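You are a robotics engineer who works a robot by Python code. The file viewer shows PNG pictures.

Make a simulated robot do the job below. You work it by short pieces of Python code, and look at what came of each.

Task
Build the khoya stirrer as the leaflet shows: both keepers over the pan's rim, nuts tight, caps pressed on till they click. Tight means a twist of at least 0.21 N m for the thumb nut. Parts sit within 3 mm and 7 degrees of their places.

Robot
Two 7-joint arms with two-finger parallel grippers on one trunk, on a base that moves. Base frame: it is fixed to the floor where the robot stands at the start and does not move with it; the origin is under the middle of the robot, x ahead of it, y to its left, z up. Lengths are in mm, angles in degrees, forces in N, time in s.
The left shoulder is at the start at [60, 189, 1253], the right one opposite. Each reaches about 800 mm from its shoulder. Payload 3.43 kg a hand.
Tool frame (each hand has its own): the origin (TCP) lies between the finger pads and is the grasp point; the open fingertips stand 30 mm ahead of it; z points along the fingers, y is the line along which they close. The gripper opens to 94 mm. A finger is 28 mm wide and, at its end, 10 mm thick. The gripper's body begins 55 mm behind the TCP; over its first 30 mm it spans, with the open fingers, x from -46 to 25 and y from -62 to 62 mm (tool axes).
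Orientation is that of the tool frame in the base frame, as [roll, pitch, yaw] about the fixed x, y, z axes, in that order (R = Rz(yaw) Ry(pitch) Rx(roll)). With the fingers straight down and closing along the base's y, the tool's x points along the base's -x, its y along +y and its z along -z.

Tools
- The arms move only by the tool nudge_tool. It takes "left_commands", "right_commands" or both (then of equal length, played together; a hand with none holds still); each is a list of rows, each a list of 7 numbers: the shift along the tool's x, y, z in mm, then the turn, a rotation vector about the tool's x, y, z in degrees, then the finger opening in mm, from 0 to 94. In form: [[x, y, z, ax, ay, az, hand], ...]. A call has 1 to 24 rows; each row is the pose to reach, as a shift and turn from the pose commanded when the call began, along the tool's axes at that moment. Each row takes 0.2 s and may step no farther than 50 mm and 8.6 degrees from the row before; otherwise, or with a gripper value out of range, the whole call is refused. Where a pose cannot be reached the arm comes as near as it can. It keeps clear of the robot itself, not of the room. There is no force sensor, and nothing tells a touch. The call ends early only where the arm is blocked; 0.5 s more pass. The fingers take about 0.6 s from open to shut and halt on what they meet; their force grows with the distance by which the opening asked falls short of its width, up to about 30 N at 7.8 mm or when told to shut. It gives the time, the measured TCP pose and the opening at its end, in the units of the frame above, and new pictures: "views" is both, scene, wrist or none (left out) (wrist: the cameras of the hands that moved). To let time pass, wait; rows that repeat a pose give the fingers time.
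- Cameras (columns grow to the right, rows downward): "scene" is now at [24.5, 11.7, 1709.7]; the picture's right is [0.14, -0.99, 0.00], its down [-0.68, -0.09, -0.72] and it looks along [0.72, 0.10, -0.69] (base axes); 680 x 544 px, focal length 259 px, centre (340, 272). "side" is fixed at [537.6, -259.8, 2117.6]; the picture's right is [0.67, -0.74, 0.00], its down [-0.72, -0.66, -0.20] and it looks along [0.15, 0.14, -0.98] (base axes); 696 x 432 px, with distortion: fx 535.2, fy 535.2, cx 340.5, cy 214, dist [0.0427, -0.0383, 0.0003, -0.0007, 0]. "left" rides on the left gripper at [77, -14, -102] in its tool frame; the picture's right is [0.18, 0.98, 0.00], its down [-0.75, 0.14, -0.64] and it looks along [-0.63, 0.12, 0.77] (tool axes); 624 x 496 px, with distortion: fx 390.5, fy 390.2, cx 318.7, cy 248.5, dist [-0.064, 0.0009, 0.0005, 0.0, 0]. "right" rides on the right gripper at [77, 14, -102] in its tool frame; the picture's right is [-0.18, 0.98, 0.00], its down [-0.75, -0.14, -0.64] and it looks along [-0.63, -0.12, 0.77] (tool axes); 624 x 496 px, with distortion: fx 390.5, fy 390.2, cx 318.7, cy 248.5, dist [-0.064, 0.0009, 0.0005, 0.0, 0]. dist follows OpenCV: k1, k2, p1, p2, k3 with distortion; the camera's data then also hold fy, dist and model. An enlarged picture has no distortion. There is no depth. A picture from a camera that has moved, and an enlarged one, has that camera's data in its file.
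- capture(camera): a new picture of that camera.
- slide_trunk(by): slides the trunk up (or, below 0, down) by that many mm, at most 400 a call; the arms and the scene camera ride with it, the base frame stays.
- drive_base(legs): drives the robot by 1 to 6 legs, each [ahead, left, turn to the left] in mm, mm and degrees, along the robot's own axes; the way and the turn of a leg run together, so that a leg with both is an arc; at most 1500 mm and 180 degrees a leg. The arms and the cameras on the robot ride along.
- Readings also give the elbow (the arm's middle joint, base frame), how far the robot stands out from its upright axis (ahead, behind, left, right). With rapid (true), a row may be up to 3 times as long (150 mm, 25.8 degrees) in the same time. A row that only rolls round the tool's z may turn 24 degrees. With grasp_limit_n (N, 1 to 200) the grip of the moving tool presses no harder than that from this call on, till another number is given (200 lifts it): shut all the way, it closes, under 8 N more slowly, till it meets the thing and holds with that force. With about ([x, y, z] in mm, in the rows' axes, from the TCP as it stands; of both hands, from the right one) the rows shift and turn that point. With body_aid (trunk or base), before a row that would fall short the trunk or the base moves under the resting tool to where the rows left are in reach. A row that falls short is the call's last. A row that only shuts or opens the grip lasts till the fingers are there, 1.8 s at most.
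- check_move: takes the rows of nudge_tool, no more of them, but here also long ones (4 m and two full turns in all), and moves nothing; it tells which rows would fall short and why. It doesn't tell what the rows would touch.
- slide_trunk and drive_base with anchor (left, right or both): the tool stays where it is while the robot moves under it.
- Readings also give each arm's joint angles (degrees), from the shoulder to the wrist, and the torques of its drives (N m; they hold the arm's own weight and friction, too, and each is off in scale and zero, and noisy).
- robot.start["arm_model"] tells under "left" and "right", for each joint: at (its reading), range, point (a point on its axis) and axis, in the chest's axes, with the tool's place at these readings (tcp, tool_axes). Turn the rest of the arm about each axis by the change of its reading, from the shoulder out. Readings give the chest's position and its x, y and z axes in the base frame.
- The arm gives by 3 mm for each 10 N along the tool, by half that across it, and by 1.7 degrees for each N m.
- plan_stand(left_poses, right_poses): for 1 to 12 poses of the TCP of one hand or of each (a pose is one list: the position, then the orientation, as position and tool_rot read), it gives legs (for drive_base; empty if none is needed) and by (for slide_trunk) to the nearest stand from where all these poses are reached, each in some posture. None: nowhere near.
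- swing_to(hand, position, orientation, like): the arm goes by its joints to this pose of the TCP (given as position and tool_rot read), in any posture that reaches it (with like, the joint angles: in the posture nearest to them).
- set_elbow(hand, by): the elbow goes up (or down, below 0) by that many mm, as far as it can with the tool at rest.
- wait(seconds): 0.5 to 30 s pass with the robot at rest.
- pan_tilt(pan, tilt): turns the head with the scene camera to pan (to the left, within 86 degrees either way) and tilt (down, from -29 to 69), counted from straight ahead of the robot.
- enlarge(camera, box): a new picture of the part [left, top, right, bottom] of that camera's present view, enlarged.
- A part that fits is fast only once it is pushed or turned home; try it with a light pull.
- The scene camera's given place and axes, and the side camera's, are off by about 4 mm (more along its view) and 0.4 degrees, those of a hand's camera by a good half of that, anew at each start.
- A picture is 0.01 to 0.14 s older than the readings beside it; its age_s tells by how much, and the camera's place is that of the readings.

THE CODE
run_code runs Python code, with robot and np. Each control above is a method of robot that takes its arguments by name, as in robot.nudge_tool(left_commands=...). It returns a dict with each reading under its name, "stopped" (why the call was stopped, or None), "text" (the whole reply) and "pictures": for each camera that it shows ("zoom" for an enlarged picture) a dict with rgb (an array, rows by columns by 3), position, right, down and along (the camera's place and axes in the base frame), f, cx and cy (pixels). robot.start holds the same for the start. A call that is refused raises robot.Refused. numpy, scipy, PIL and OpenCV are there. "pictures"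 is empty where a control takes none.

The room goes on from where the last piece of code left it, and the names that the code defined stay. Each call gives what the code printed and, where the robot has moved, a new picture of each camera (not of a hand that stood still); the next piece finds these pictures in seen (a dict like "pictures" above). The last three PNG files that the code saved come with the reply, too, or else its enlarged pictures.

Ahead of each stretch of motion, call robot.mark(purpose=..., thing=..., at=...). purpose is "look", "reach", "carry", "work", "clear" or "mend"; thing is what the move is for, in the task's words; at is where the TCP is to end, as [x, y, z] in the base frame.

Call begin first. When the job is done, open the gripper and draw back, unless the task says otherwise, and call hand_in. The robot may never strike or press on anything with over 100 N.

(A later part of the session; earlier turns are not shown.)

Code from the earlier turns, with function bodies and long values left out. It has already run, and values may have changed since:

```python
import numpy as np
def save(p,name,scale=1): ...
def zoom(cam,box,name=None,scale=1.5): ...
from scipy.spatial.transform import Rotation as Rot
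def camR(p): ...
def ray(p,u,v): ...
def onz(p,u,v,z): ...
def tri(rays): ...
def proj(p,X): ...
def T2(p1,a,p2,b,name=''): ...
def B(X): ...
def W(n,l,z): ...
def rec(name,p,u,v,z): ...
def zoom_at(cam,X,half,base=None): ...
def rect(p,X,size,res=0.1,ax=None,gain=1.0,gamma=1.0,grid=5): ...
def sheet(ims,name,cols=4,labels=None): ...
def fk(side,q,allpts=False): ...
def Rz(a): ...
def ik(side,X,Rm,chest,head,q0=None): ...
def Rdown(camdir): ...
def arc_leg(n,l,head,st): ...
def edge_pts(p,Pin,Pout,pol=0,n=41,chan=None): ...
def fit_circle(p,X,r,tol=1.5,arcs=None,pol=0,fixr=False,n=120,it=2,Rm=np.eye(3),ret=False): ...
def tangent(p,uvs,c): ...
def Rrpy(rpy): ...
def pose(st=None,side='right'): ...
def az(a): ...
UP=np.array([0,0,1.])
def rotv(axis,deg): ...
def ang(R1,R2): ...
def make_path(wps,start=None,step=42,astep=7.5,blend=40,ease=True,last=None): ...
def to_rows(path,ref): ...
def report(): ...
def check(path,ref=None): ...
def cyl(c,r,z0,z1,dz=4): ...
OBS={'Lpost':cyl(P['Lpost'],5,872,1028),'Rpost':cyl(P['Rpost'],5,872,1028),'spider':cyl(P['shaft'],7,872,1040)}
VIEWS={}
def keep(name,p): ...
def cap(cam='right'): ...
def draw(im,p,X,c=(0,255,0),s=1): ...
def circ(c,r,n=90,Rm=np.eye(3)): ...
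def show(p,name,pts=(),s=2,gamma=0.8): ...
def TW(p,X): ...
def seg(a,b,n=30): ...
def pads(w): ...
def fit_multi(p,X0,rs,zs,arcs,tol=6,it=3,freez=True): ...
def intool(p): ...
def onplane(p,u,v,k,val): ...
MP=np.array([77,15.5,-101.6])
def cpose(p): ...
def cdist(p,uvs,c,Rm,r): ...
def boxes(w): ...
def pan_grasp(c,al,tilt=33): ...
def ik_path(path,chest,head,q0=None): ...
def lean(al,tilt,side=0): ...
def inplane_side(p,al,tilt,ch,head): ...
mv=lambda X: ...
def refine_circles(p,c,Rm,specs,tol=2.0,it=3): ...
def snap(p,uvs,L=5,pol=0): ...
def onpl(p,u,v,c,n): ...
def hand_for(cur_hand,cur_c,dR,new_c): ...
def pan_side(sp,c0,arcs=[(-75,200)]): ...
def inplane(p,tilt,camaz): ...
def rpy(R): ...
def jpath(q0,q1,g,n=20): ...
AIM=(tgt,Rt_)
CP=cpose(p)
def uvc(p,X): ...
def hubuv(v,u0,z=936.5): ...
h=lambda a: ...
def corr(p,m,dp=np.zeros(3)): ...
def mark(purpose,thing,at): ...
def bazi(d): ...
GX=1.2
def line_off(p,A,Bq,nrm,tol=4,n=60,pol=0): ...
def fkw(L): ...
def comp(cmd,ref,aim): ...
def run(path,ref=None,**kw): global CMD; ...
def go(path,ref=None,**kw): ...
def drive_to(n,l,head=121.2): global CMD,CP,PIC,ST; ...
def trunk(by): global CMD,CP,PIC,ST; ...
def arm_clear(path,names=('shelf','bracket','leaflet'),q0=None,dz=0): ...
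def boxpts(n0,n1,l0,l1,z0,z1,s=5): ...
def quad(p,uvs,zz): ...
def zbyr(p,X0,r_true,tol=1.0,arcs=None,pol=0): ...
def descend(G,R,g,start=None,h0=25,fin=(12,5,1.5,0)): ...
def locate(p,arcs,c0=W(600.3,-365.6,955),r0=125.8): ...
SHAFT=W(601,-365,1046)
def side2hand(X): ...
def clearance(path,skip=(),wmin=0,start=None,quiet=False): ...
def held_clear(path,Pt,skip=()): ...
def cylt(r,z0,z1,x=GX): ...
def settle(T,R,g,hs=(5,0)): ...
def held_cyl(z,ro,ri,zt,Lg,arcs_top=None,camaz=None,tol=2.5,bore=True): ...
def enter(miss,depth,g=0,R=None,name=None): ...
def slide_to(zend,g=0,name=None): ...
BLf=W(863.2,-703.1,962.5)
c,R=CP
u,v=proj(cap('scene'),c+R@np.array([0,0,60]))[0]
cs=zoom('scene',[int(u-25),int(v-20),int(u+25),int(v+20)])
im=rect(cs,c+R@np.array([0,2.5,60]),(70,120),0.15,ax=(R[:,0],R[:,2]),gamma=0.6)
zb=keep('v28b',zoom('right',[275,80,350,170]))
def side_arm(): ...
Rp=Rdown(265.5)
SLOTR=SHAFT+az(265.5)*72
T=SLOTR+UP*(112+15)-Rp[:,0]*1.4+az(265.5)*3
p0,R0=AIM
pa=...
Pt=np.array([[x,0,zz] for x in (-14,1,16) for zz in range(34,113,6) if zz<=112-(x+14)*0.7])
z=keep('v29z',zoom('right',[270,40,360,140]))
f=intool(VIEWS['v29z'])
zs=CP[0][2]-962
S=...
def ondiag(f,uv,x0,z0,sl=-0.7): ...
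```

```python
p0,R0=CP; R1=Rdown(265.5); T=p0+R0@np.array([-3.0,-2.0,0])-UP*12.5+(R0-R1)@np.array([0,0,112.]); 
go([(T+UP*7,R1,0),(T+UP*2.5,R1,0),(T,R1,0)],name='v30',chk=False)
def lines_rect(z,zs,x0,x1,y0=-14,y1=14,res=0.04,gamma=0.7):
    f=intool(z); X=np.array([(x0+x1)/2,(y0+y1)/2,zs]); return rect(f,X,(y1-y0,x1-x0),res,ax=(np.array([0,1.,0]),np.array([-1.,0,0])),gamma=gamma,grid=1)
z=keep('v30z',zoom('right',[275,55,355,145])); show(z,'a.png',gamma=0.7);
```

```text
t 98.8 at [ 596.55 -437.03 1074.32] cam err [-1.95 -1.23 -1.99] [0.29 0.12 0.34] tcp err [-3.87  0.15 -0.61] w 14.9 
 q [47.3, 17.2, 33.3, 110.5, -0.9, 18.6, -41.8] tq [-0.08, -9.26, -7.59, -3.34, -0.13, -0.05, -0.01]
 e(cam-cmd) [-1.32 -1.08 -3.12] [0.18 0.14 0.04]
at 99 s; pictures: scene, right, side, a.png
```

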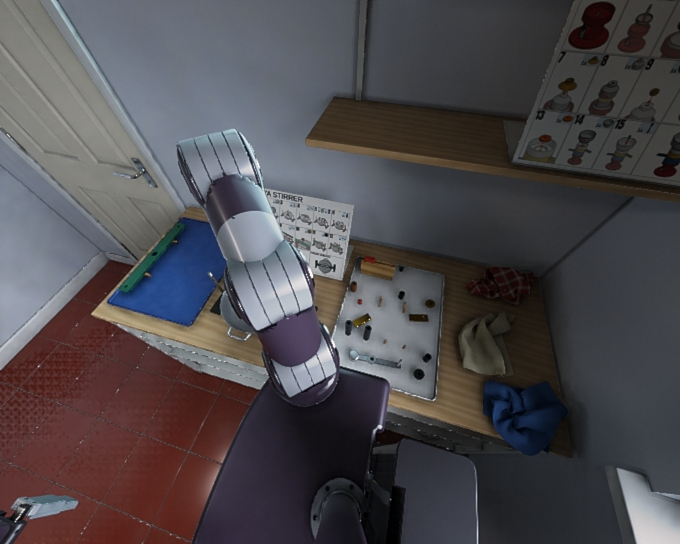

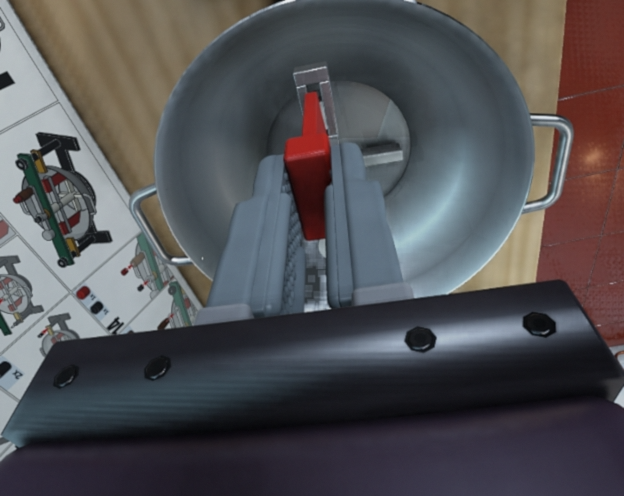

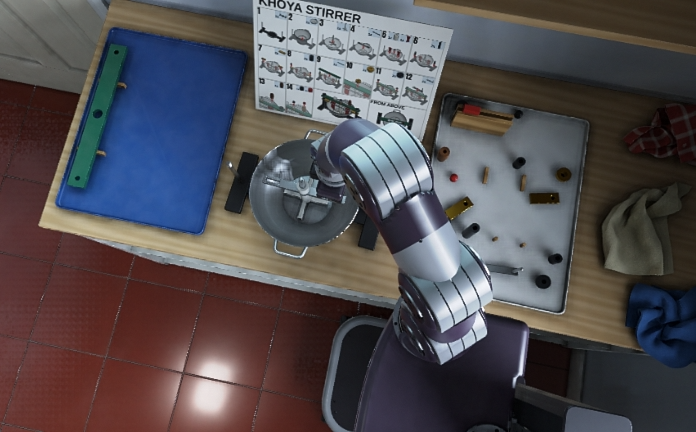

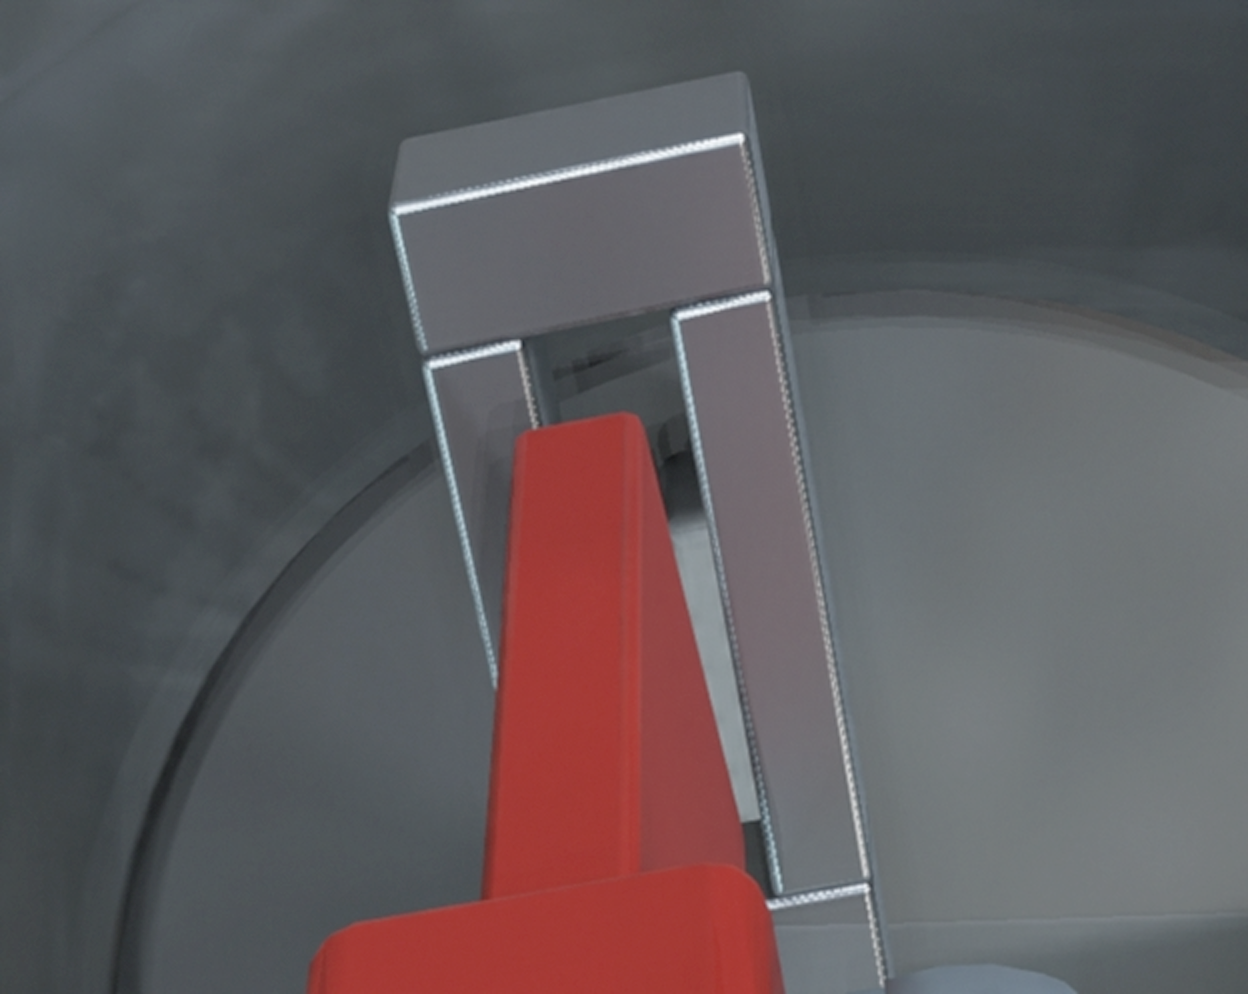

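```python
f=intool(VIEWS['v30z'])
def slotfit(f,uvs,zs0,wid=17.5):
    a,b=[onplane(f,*h(uv),2,zs0) for uv in uvs[:2]]; zs=MP[2]+(zs0-MP[2])*wid/np.linalg.norm(a-b)
    S=np.array([onplane(f,*h(uv),2,zs) for uv in uvs]); print('z by width',round(zs,1),'reading',round(zs0,1)); print(S.round(2)); return S
S=slotfit(f,[(396,211),(742,138),(518,344),(676,317),(778,892),(866,886)],CP[0][2]-962)
yc=(S[2,1]+S[3,1])/2+(S[4,1]-S[3,1])*0.8; xc=(S[3,0]+0.3+S[4,0])/2; print('slot centre at the tip',yc,'x',xc)
miss=CP[1]@np.array([(xc-1.3)*0.5,yc+0.35,0]); print(B(miss))
lag=enter(miss,11,name='v31')
z=keep('v31z',zoom('right',[275,55,355,145])); show(z,'a.png',gamma=0.7,s=1);
```

```text
z by width 117.6 reading 112.3
[[ 19.65  -9.12 117.62]
 [ 19.82   8.38 117.62]
 [ 12.29  -4.47 117.62]
 [ 12.1    3.64 117.62]
 [-18.89   3.6  117.62]
 [-19.44   8.43 117.62]]
slot centre at the tip -0.4488174216030133 x -3.2407796283066315
[ 0.29  2.25 -0.  ]
t 100.0 at [ 597.89 -433.51 1065.68] cam err [1.05 1.26 2.37] [ 0.02 -0.12 -0.  ] tcp err [-0.97  1.76  1.08] w 14.9 
 q [47.0, 19.1, 34.1, 109.4, -1.0, 17.1, -41.4] tq [0.08, -9.48, -7.75, -3.11, -0.07, -0.03, -0.07]
 e(cam-cmd) [-0.24  0.16 -0.76] [0.2  0.02 0.03]
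lag 2.4
at 100 s; pictures: scene, right, side, a.png
```

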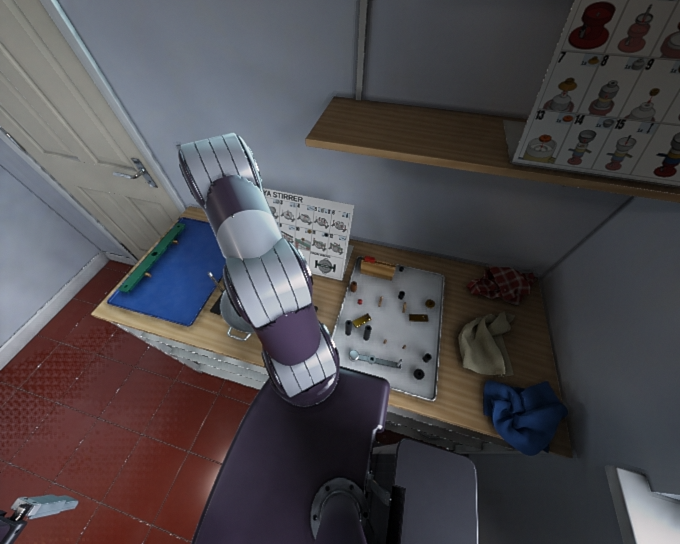

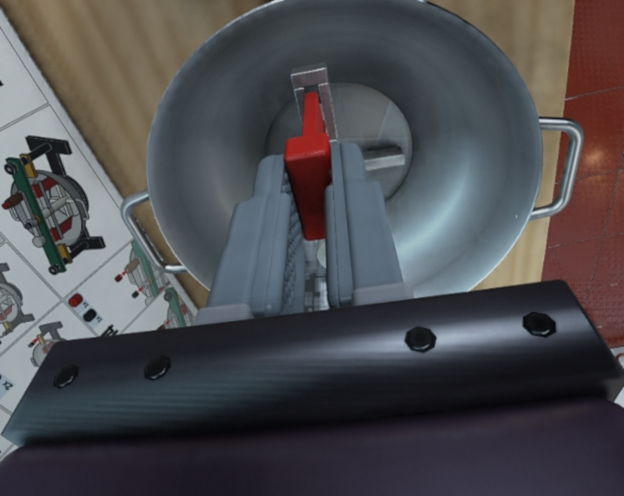

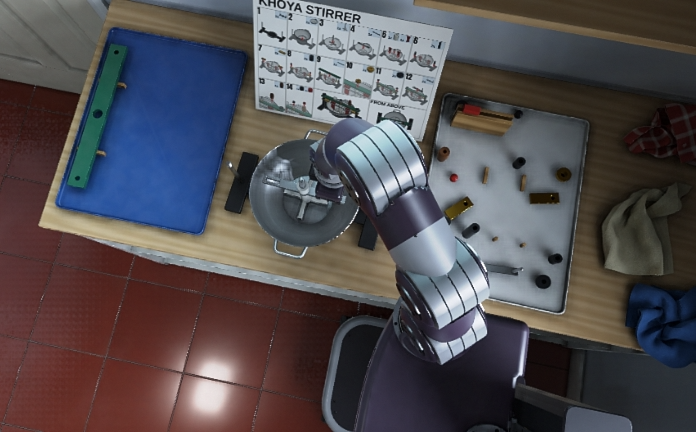

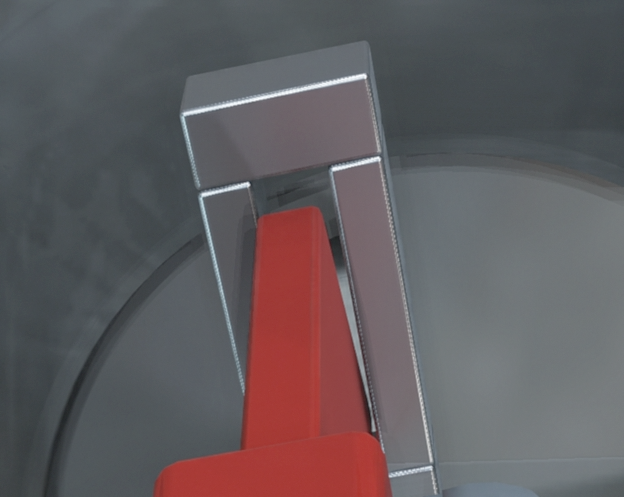

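```python
def slot3(v,uvs,zs):
    f=intool(VIEWS[v]); S=np.array([onplane(f,*h(uv),2,zs) for uv in uvs]); print(v,'f',VIEWS[v]['f'],'z',round(zs,1),'width',round(np.linalg.norm(S[0]-S[1]),2),'len',round(np.linalg.norm(S[1]-S[2]),2),'end x',S[:2,0].mean().round(2),'y',S[:2,1].mean().round(2),'far y',S[2,1].round(2)); return S
slot3('v29z',[(404,323),(703,263),(806,907)],126.8); slot3('v30z',[(396,211),(742,138),(866,886)],114.3); S=slot3('v31z',[(366,230),(732,152),(864,934)],103.5)
```

```text
v29z f 1867.0 z 126.8 width 17.51 len 38.85 end x 18.4 y -2.06 far y 6.34
v30z f 2082.8 z 114.3 width 17.23 len 38.66 end x 20.6 y -0.13 far y 8.54
v31z f 2082.8 z 103.5 width 17.38 len 38.78 end x 22.89 y -0.41 far y 8.38
at 100 s; pictures: none, as the robot has not moved
```

```python
lag=enter(CP[1]@np.array([-1.2,-0.15,0]),20,name='v32')
if lag<3: slide_to(997.0,name='v33')
z=keep('v33z',zoom('right',[240,60,400,260])); show(z,'a.png',gamma=0.7,s=1);
```

```text
t 101.2 at [ 598.94 -432.12 1045.97] cam err [0.79 0.21 0.29] [ 0.08 -0.05 -0.02] tcp err [-2.36 -1.21 -1.78] w 14.9 
 q [46.9, 22.0, 35.5, 107.8, -1.3, 14.5, -41.1] tq [-0.02, -9.5, -7.57, -2.62, 0.05, -0.06, -0.09]
 e(cam-cmd) [ 0.62  0.36 -0.47] [ 0.28 -0.03  0.01]
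lag 0.3
t 102.5 at [ 597.27 -432.91  996.74] cam err [-0.88 -0.58  0.02] [-0.04  0.1  -0.05] tcp err [-2.13  0.52 -2.81] w 14.9 
 q [46.9, 30.0, 38.6, 102.8, -2.1, 8.4, -40.2] tq [0.48, -9.95, -7.74, -2.93, 0.0, -0.08, -0.09]
 e(cam-cmd) [-0.88 -0.47 -0.74] [ 0.16  0.12 -0.02]
lag -0.3
at 103 s; pictures: scene, right, side, a.png
```

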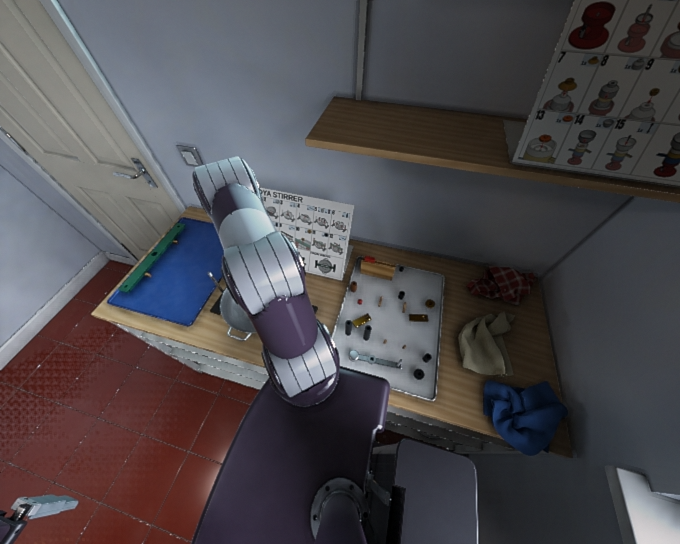

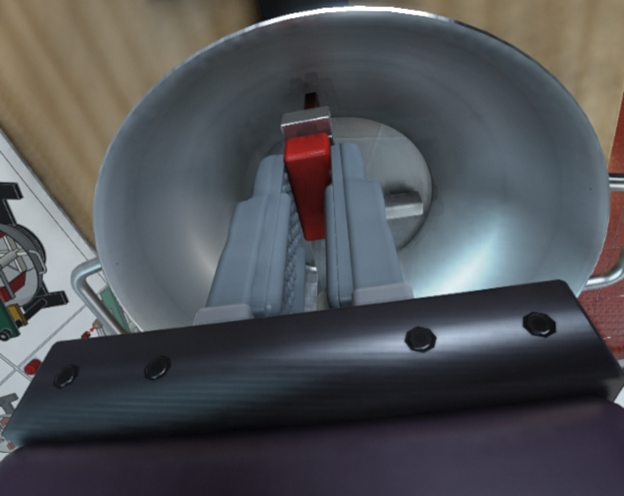

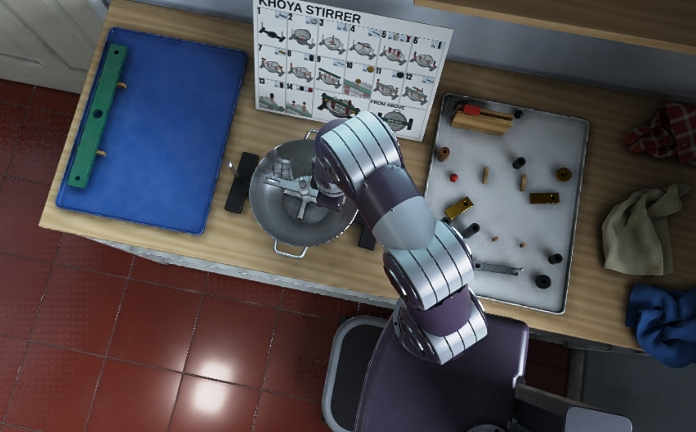

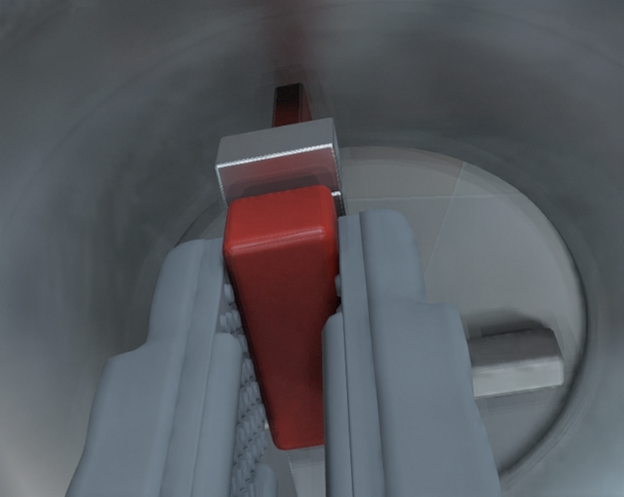

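```python
OBS['blade1']=cyl(SLOTR,12,962,978)
p0,R0=AIM; Rb=Rdown(268.6); HOV=BLf+UP*52
rel=[(p0,R0,27),(p0+UP*12,R0,30),(p0+UP*40,R0,30)]
pa=make_path([(p0+W(25,0,70),R0,30),(W(690,-520,1070),Rb,30),(W(790,-700,1030),Rb,30),(HOV+UP*9+W(-12,-2,0),Rb,30)],start=rel[-1],blend=22)+settle(HOV,Rb,30,(3,0))
arm_clear(rel+pa)
assert clearance(rel+pa,skip=('arm','blade1'),wmin=27)>12
mark('clear','red blade',rel[-1][0]); run(rel,ref=AIM,views='none',quiet=True)
mark('reach','red blade',BLf+UP*18); go(pa,ref=AIM,name='v34')
z=keep('v34z',zoom('right',[270,50,380,210])); show(z,'a.png',gamma=0.55);
sA=zoom('side',[255,160,360,230],'b.png',1.2)
```

```text
arm {'shelf': (21, 14), 'bracket': (76, 15), 'leaflet': (75, 16)} ik err 0.0 q end [ 96.  58.  16.  64.  -0.  42. -95.] j6 9.0 43.0 j7 -95.0 -41.0
hand {'shaft': (15.5, 'body', 0), 'bladeL': (18.9, 'f2', 16)}
t 107.8 at [ 863.72 -702.49 1011.24] cam err [ 0.52  0.61 -3.26] [-0.21  0.08  0.06] tcp err [-2.08  0.38 -2.7 ] w 29.7 
 q [96.2, 56.6, 17.5, 64.4, 0.0, 41.5, -94.9] tq [-0.27, -15.18, -9.96, -5.44, -0.1, -0.06, -0.03]
 e(cam-cmd) [ 0.31  0.59 -2.94] [-0.02  0.11  0.09]
at 108 s; pictures: scene, right, side, a.png, b.png
```

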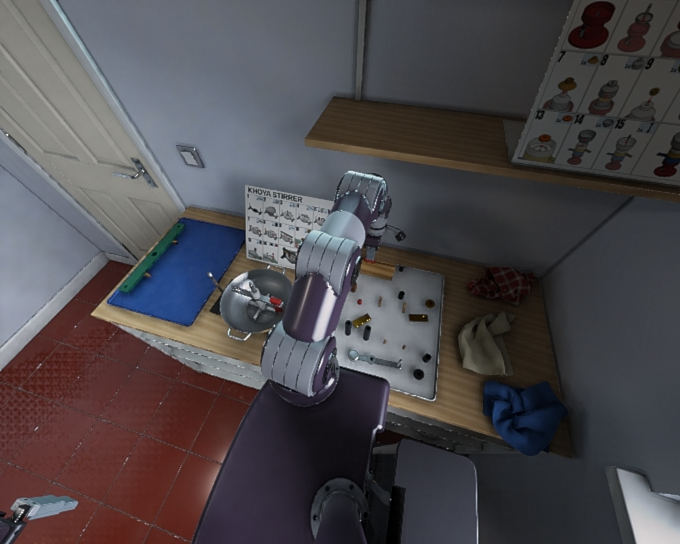

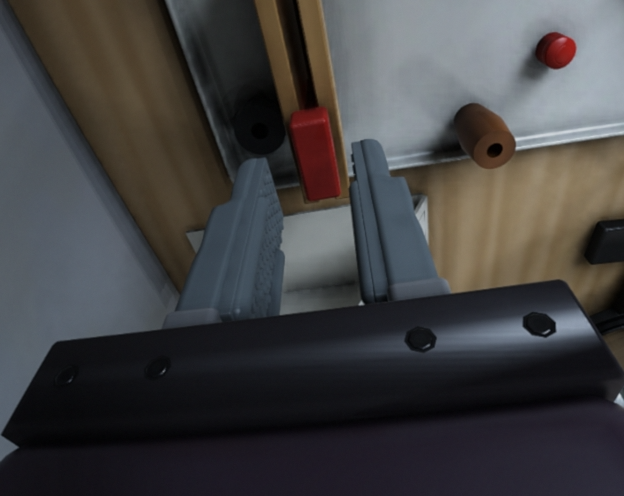

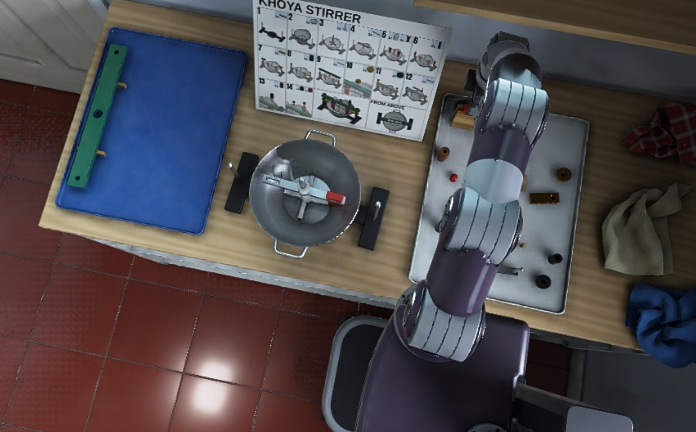

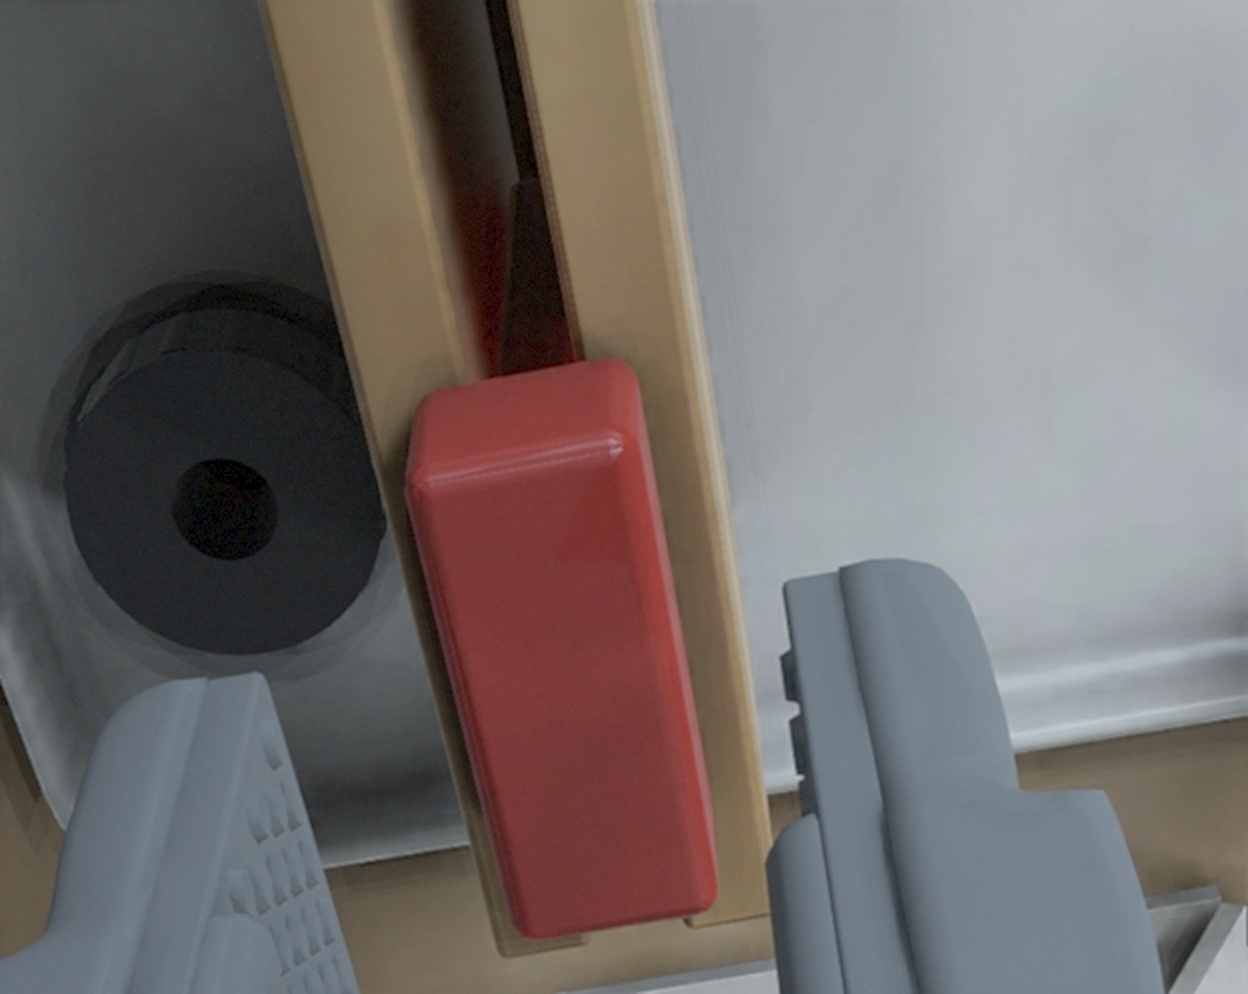

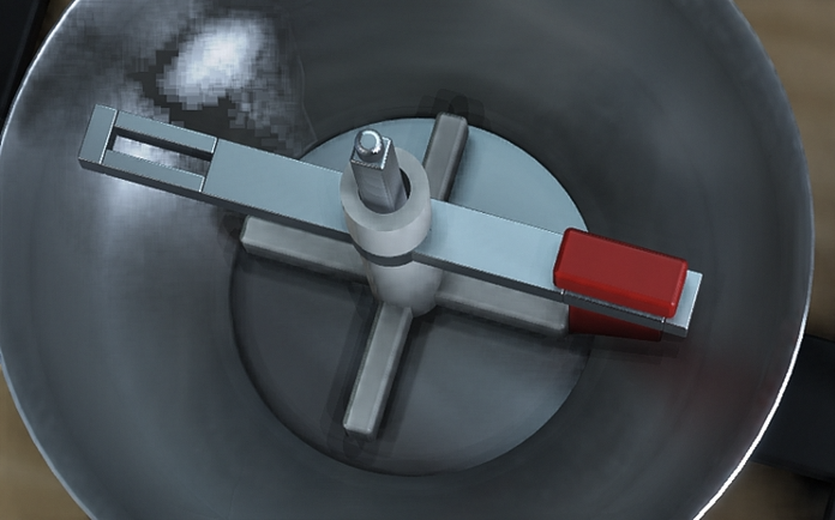

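```python
z=VIEWS['v34z']
for zz in (961,962.5,964):
    a=quad(z,[(407,487),(645,440),(718,908),(520,940)],zz); print(B(a.mean(0)),np.linalg.norm(a-np.roll(a,1,0),axis=1),bazi(a[2]+a[3]-a[0]-a[1]))
a=quad(z,[(407,487),(645,440),(718,908),(520,940)],962.5); BLf=a.mean(0)
o,d=ray(z,*h((527,182))); print('near edge ends at',B(tri([(o,d),(BLf+az(268.6)*15,UP)])[0]))
X,r,e=zbyr(z,onz(z,*h((225,509)),882),5.3,0.8); print('nut2',B(X),r,e); X2,r2,e2=fit_circle(z,X,16,1,arcs=[(0,150)]); print(B(X2),r2)
print('rack far wall outer edge',B(onz(z,*h((385,520)),946.5)),B(onz(z,*h((262,5)),946.5)),B(onz(z,*h((500,955)),946.5)),'near',B(onz(z,*h((770,915)),946.5)))
```

```text
[ 863.6  -701.67  961.  ] [36.21 16.06 36.4  15.21] 88.15249728582717
[ 863.44 -702.43  962.5 ] [35.86 15.9  36.05 15.06] 88.15249728582694
[ 863.27 -703.19  964.  ] [35.5  15.74 35.69 14.91] 88.15249728582705
near edge ends at [ 863.8  -717.64  891.6 ]
nut2 [ 902.04 -691.5   883.73] 5.340072956053237 0.008176081258514323
[ 902.03 -691.54  883.73] 15.858635640574564
rack far wall outer edge [ 875.59 -712.21  946.5 ] [ 874.26 -747.09  946.5 ] [ 876.16 -673.54  946.5 ] near [ 853.45 -672.64  946.5 ]
at 108 s; pictures: none, as the robot has not moved
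```

```python
Rg=Rdown(268.5); G=BLf+UP*18.5-Rg[:,0]*GX; del OBS['bladeL']
pick=descend(G,Rg,27,h0=16,fin=(6,2,0))
up=[(G,Rg,0)]+[(G+UP*d,Rg,0) for d in (5,20,42,66)]
Rp=Rdown(85.5); SLOTL=SHAFT+az(85.5)*72; SLOTL[2]=962; T=SLOTL+UP*(112+8)-Rp[:,0]*1.4+az(85.5)*3
pa=make_path([(G+UP*84,Rg,0),(G+W(-80,0,92),Rdown(250),0),(W(700,-520,1100),Rdown(180),0),(W(680,-340,1100),Rdown(110),0),(T+W(15,0,20),Rp,0),(T+UP*10,Rp,0)],start=up[-1],blend=12,astep=8.3)+settle(T,Rp,0,(3,0))
assert clearance(pick+up+pa,wmin=15,skip=('rack',))>10 and held_clear(pa,Pt,skip=('rack','arm'))>15; held_clear(pa[1:],Pt); arm_clear(pick+up+pa); print(len(up+pa),[B(x[0]).round().tolist() for x in pa[:3]])
mark('reach','red blade',G); run(pick,ref=CP,views='none',quiet=True)
mark('carry','red blade',np.r_[SLOTL[:2],996]); go(up+pa,ref=AIM,name='v35')
z=keep('v35z',zoom('right',[275,55,355,145])); show(z,'a.png',gamma=0.7);
```

```text
hand {}
held {}
held {'arm': (7.0, 24)}
arm {'shelf': (7, 9), 'bracket': (64, 9), 'leaflet': (65, 4)} ik err 0.0 q end [ 34.  35.  24.  86.  -0.  36. 150.] j6 28.0 45.0 j7 -95.0 150.0
31 [[855.0, -701.0, 1066.0], [819.0, -701.0, 1069.0], [785.0, -700.0, 1073.0]]
Traceback (most recent call last):
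  File "code86", line 8, in <module>
    mark('carry','red blade',np.r_[SLOTL[:2],996]); go(up+pa,ref=AIM,name='v35')
                                                    ~~^^^^^^^^^^^^^^^^^^^^^^^^^^
  File "code50", line 9, in go
    _go(path,ref=ref,**kw); e=B(CP[0]-CMD[0]); ERR.append((ST['time'],e,list(ST['right_joint angles']))); print(' e(cam-cmd)',e,np.degrees(Rot.from_matrix(CMD[1].T@CP[1]).as_rotvec()))
    ~~~^^^^^^^^^^^^^^^^^^^
  File "code45", line 7, in go
    if 'every row is in reach' not in t: raise RuntimeError(t)
                                         ^^^^^^^^^^^^^^^^^^^^^
RuntimeError: right hand would fall short: row 22, 23, 24 (row 22: joint 7 at its end (1 is at the shoulder); short by 0.0 mm and 38.0 degrees; another posture of the arm reaches the last pose; with body_aid the robot looks for a place from which the rows are in reach)
at 109 s; pictures: scene, right, side
```

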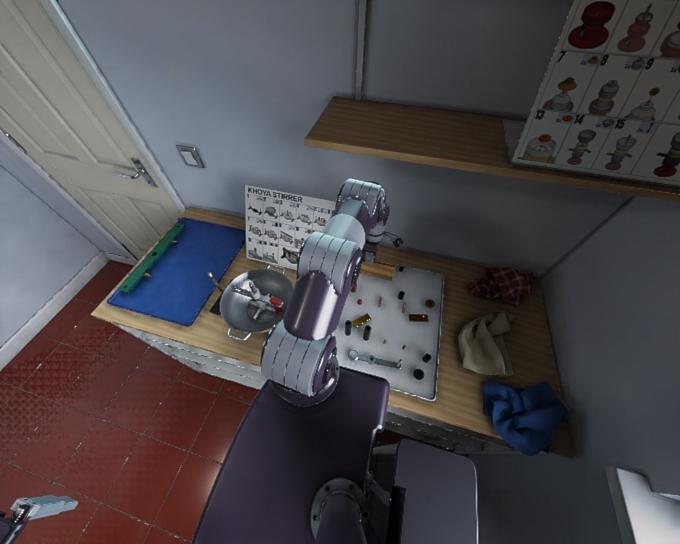

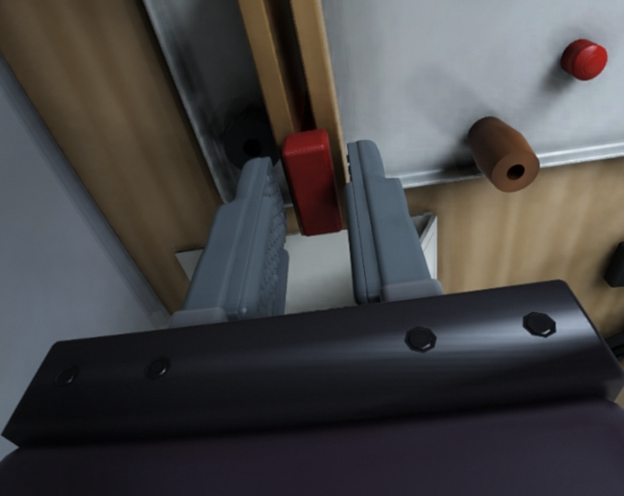

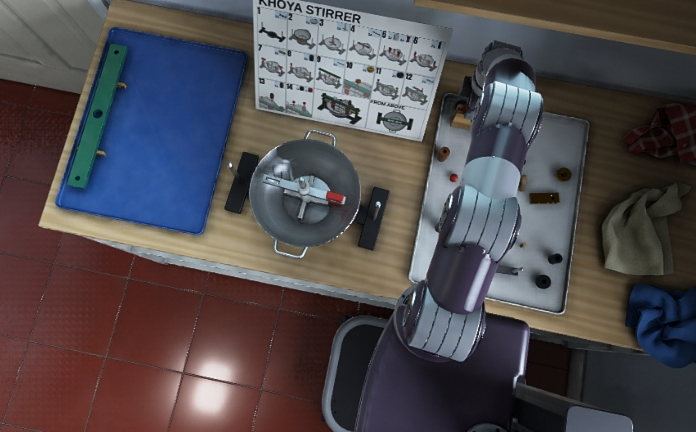

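```python
def to_rows(path,ref):
    p0,R0=ref; rows=[]; prev=np.zeros(3)
    for p,R,g in path:
        v=np.degrees(Rot.from_matrix(R0.T@R).as_rotvec()); n=np.linalg.norm(v)
        if n>90:
            alt=v*(n-360)/n
            if np.linalg.norm(alt-prev)<np.linalg.norm(v-prev): v=alt
        prev=v; rows.append([float(x) for x in np.r_[R0.T@(p-p0),v,np.clip(g,0,94)]])
    return rows
go(up+pa,ref=AIM,name='v35')
z=keep('v35z',zoom('right',[275,55,355,145])); show(z,'a.png',gamma=0.7);
```

```text
t 117.1 at [ 603.9  -291.19 1085.31] cam err [-2.88  0.44  3.31] [-0.45  0.05 -0.2 ] tcp err [-1.12  0.24  1.8 ] w 14.8 
 q [33.9, 33.1, 24.6, 86.0, -0.5, 36.0, 150.6] tq [0.07, -12.39, -9.44, -5.17, -0.05, 0.02, -0.04]
 e(cam-cmd) [-1.87  1.58 -0.3 ] [-0.44 -0.06 -0.11]
at 117 s; pictures: scene, right, side, a.png
```

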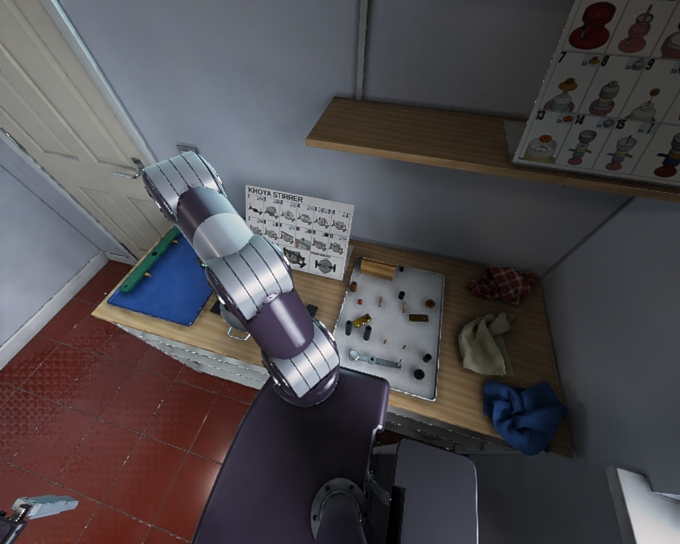

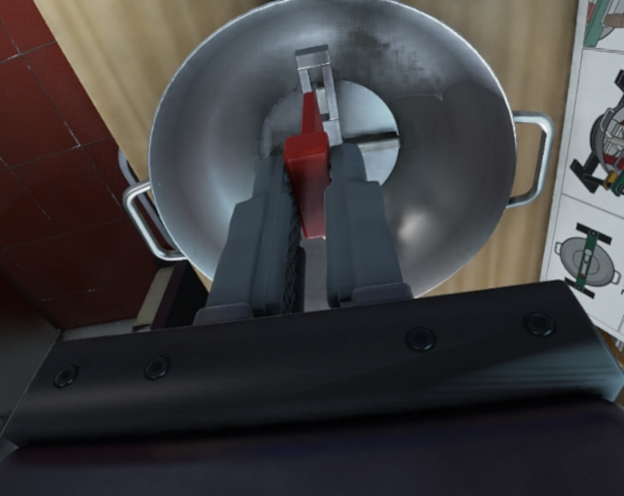

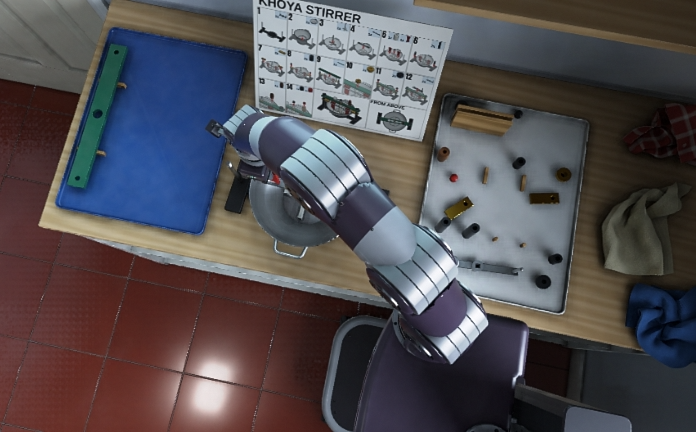

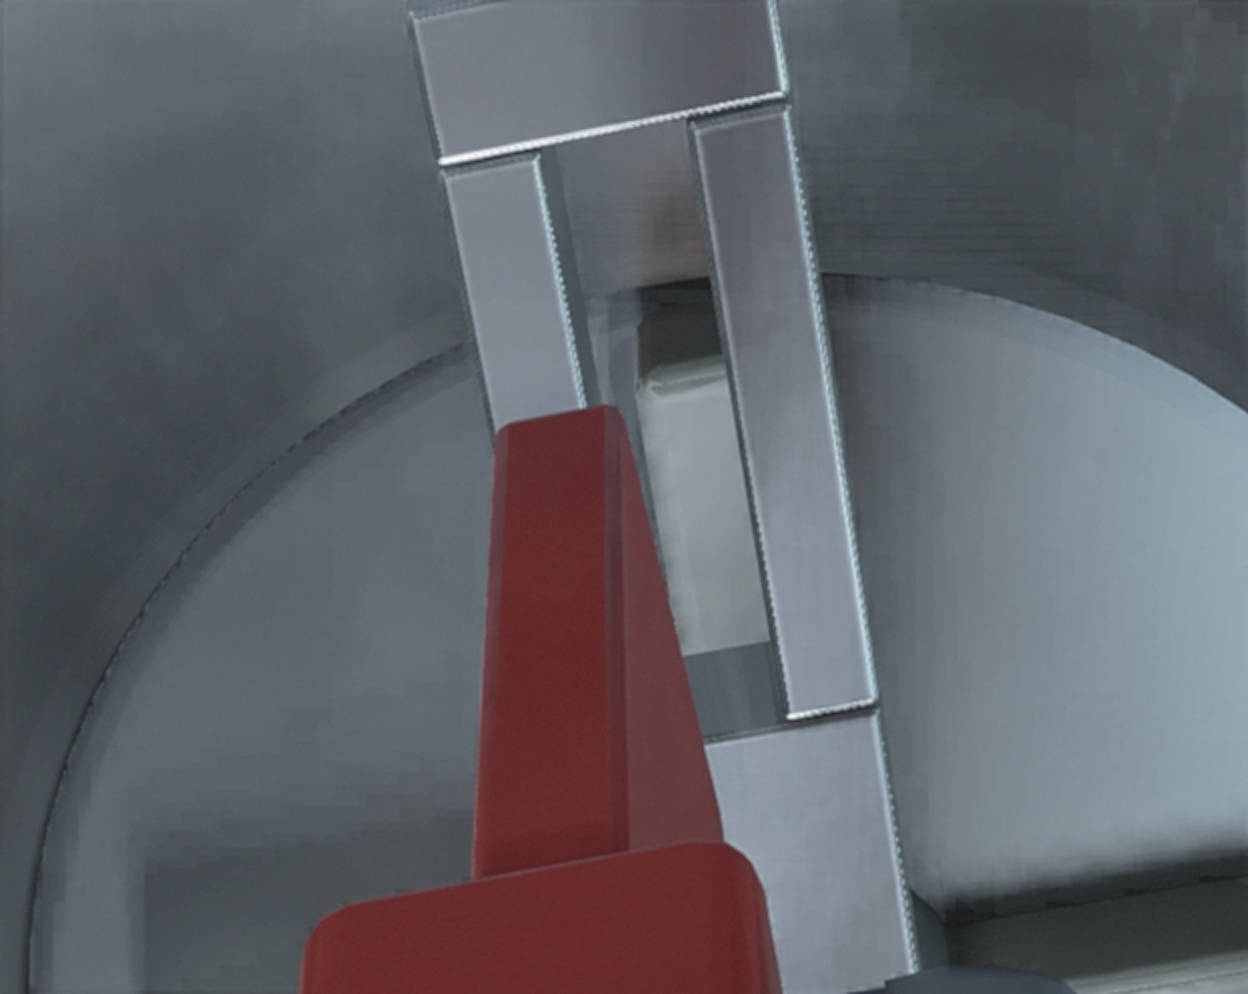

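```python
f=intool(VIEWS['v35z']); zs=CP[0][2]-962
S=np.array([onplane(f,*h(uv),2,zs) for uv in [(441,167),(786,100),(538,155),(693,122),(787,722),(876,706)]]); print(zs,S.round(2),np.linalg.norm(S[0]-S[1]),np.linalg.norm(S[1]-S[5]))
fh=intool(keep('v35h',zoom('right',[260,110,370,250]))); show(VIEWS['v35h'],'a.png',gamma=0.55,s=1)
for uv in [(626,420),(660,560),(700,740),(722,835)]: print('diag',ondiag(f,uv,16.5,91.0))
for uv in [(497,440),(485,660),(473,875)]: print('left edge',onplane(f,*h(uv),0,16.2))
for uv in [(622,430),(626,650),(628,845)]: print('right edge',onplane(f,*h(uv),0,15.9))
print('bottom',onplane(f,*h((556,414)),0,16.4))
for v,arcs in [('v35',[(-60,70),(100,220)]),('v29',[(-130,50),(140,220)]),('v30',[(-130,50),(140,220)]),('v31',[(-130,40),(145,220)]),('v33',[(-130,10),(160,220)])]:
    X,r,e=zbyr(VIEWS[v],W(600.3,-365.6,955),125.6,7.0,arcs); X,r,e=zbyr(VIEWS[v],X,125.6,1.5,arcs); print(v,'pan',B(X),round(e,2),'cam',B(VIEWS[v]['position']))
```

```text
123.31219414124553 [[ 19.79  -7.04 123.31]
 [ 19.68  10.68 123.31]
 [ 19.44  -2.09 123.31]
 [ 19.53   5.9  123.31]
 [-11.77   5.43 123.31]
 [-11.79  10.39 123.31]] 17.715654620919167 31.47110619382616
diag [15.89  2.02 91.43]
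diag [ 7.32  1.96 97.43]
diag [ -5.09   1.68 106.11]
diag [-12.41   1.56 111.24]
left edge [16.2  -3.86 91.1 ]
left edge [16.2  -3.48 64.51]
left edge [16.2  -3.2  43.56]
right edge [15.9   1.85 90.13]
right edge [15.9   2.26 63.57]
right edge [15.9   2.49 44.46]
bottom [16.4  -1.12 92.48]
v35 pan [ 597.21 -362.82  954.33] 0.0 cam [ 624.31 -215.59 1187.1 ]
v29 pan [ 600.65 -366.12  956.51] 0.0 cam [ 575.54 -513.87 1190.6 ]
v30 pan [ 599.37 -366.66  953.71] 0.0 cam [ 574.11 -512.19 1176.  ]
v31 pan [ 600.74 -365.32  956.74] 0.0 cam [ 575.41 -508.88 1167.2 ]
v33 pan [ 599.53 -365.88  957.04] 0.02 cam [ 574.93 -508.12 1098.4 ]
at 117 s; pictures: a.png
```

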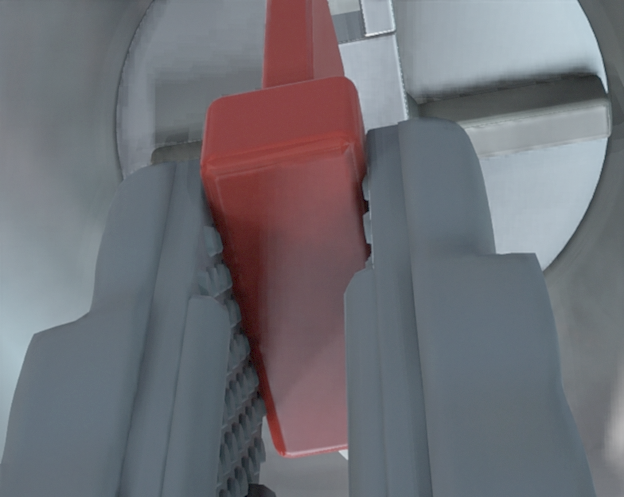

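```python
def upright(R0,axis_t):
    a=R0@axis_t/np.linalg.norm(axis_t); v=np.cross(a,-UP); s=np.linalg.norm(v)
    return (rotv(v,np.degrees(np.arcsin(s))) if s>1e-9 else np.eye(3))@R0
p0,R0=CP; R1=upright(R0,np.array([0,-0.0138,1.])); tip_t=np.array([-13.5,-1.35,112.]); print('turn',np.degrees(Rot.from_matrix(R0.T@R1).as_rotvec()))
tipw=p0+R0@(tip_t+np.array([4.5,2.8,0]))-UP*8.5; T=tipw-R1@tip_t
go([(T+UP*5,R1,0),(T+UP*2,R1,0),(T,R1,0)],name='v36',chk=False)
z=keep('v36z',zoom('right',[275,55,355,145])); show(z,'a.png',gamma=0.7);
```

```text
turn [-0.34 -0.05 -0.  ]
t 118.0 at [ 605.44 -287.44 1075.1 ] cam err [-0.94 -0.68 -1.72] [ 0.32 -0.02 -0.  ] tcp err [-1.05 -0.92 -2.33] w 14.8 
 q [33.7, 35.1, 24.7, 84.4, -0.6, 35.5, 151.0] tq [-0.5, -12.43, -9.13, -4.99, -0.1, -0.05, -0.01]
 e(cam-cmd) [-2.75  0.89 -2.02] [-0.12 -0.08 -0.11]
at 118 s; pictures: scene, right, side, a.png
```

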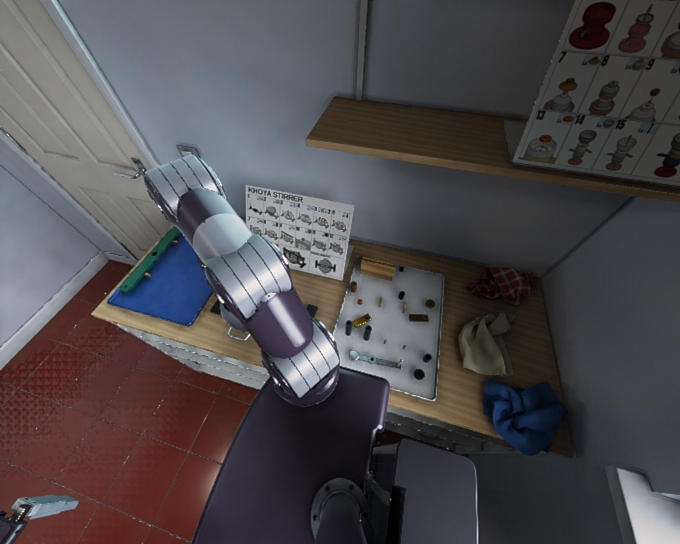

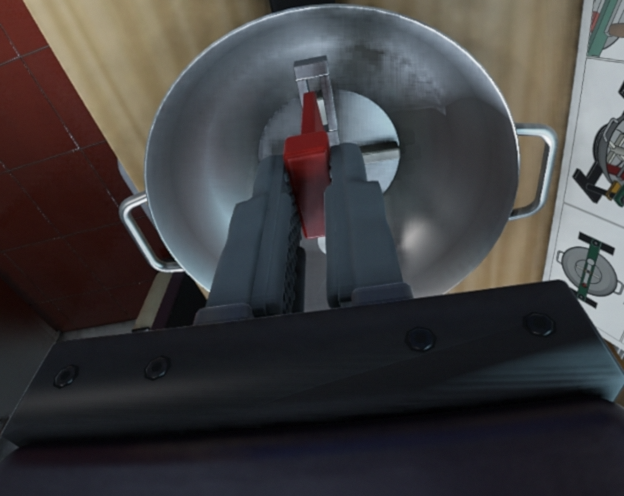

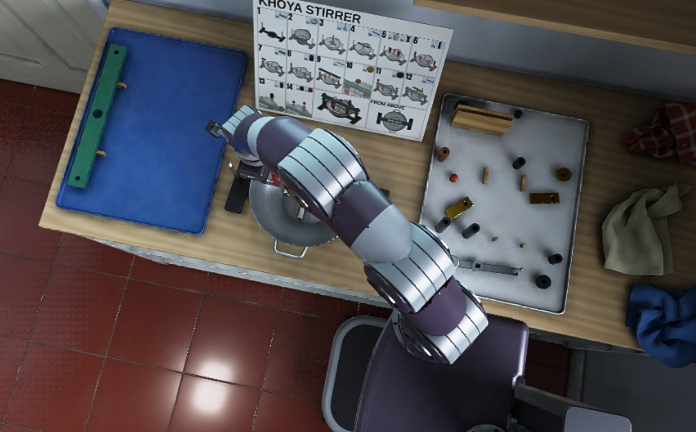

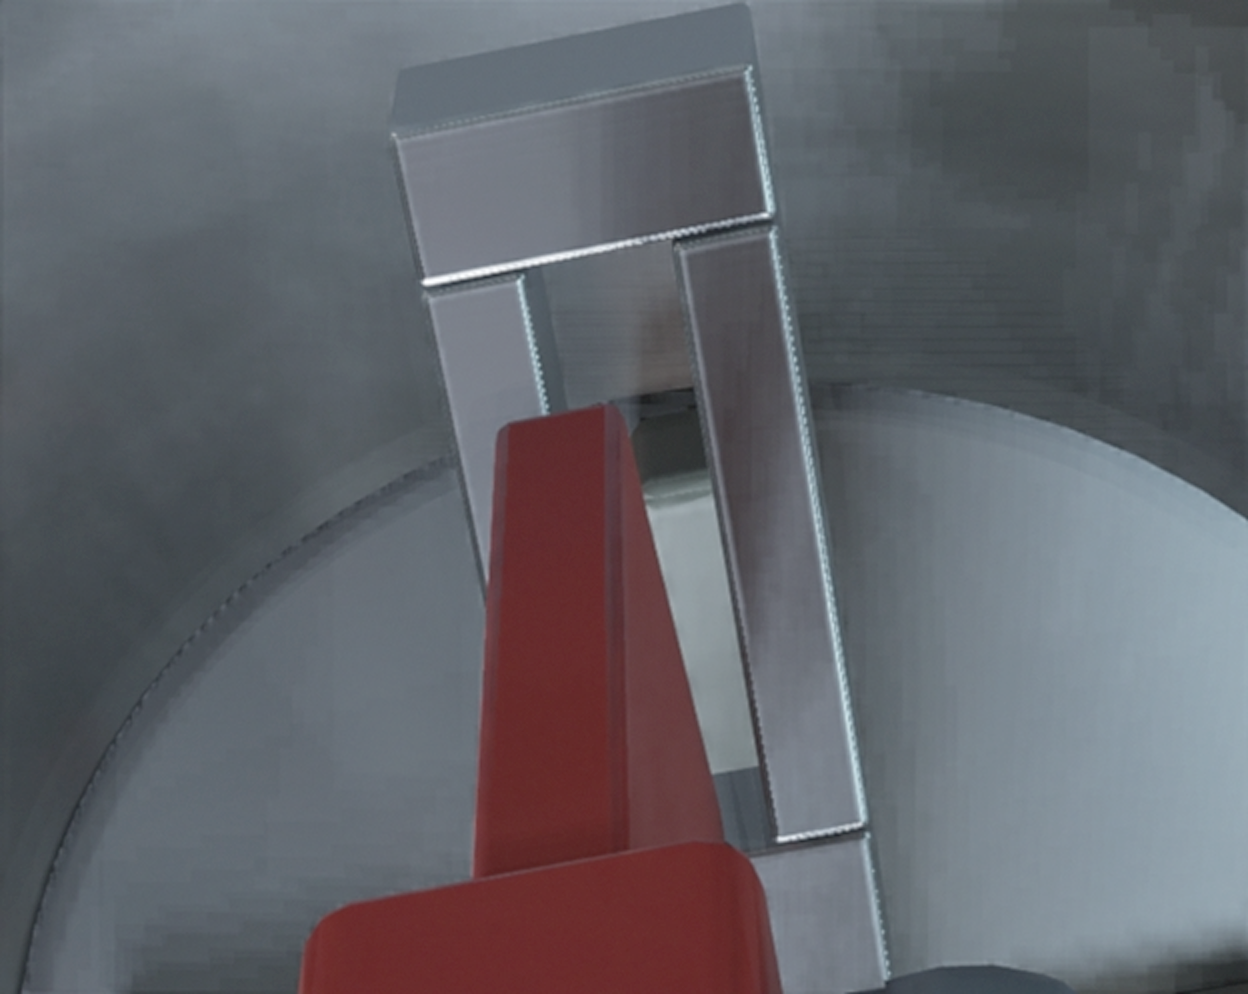

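```python
f=intool(VIEWS['v36z']); zs=114.5
S=np.array([onplane(f,*h(uv),2,zs) for uv in [(424,290),(772,221),(520,277),(678,244),(777,845),(865,829)]]); print(S.round(2),np.linalg.norm(S[0]-S[1]),np.linalg.norm(S[1]-S[5]))
yc=(S[2,1]+S[3,1])/2+(S[4,1]-S[3,1])*0.9; xc=(S[1,0]+S[5,0])/2; print('slot y at tip',yc,'x centre',xc)
lag=enter(CP[1]@np.array([(xc-1.4)*0.4,yc+1.35,0]),11,name='v37')
z=keep('v37z',zoom('right',[275,55,355,145])); show(z,'a.png',gamma=0.7,s=1);
```

```text
[[ 16.6   -8.23 114.5 ]
 [ 16.61   9.27 114.5 ]
 [ 16.32  -3.43 114.5 ]
 [ 16.4    4.54 114.5 ]
 [-14.88   4.16 114.5 ]
 [-14.87   8.97 114.5 ]] 17.507794724775184 31.480095716509915
slot y at tip 0.216165657576186 x centre 0.8667855910412463
t 119.3 at [ 608.5  -287.98 1064.13] cam err [ 1.52 -0.2   0.02] [ 0.03 -0.09  0.02] tcp err [ 0.74 -0.19  4.  ] w 14.8 
 q [34.0, 36.5, 24.7, 83.4, -0.3, 35.5, 150.4] tq [0.11, -8.48, -6.36, -3.2, 0.03, -0.23, -0.04]
 e(cam-cmd) [-1.21  0.67 -1.99] [-0.1  -0.16 -0.09]
lag 0.0
at 120 s; pictures: scene, right, side, a.png
```

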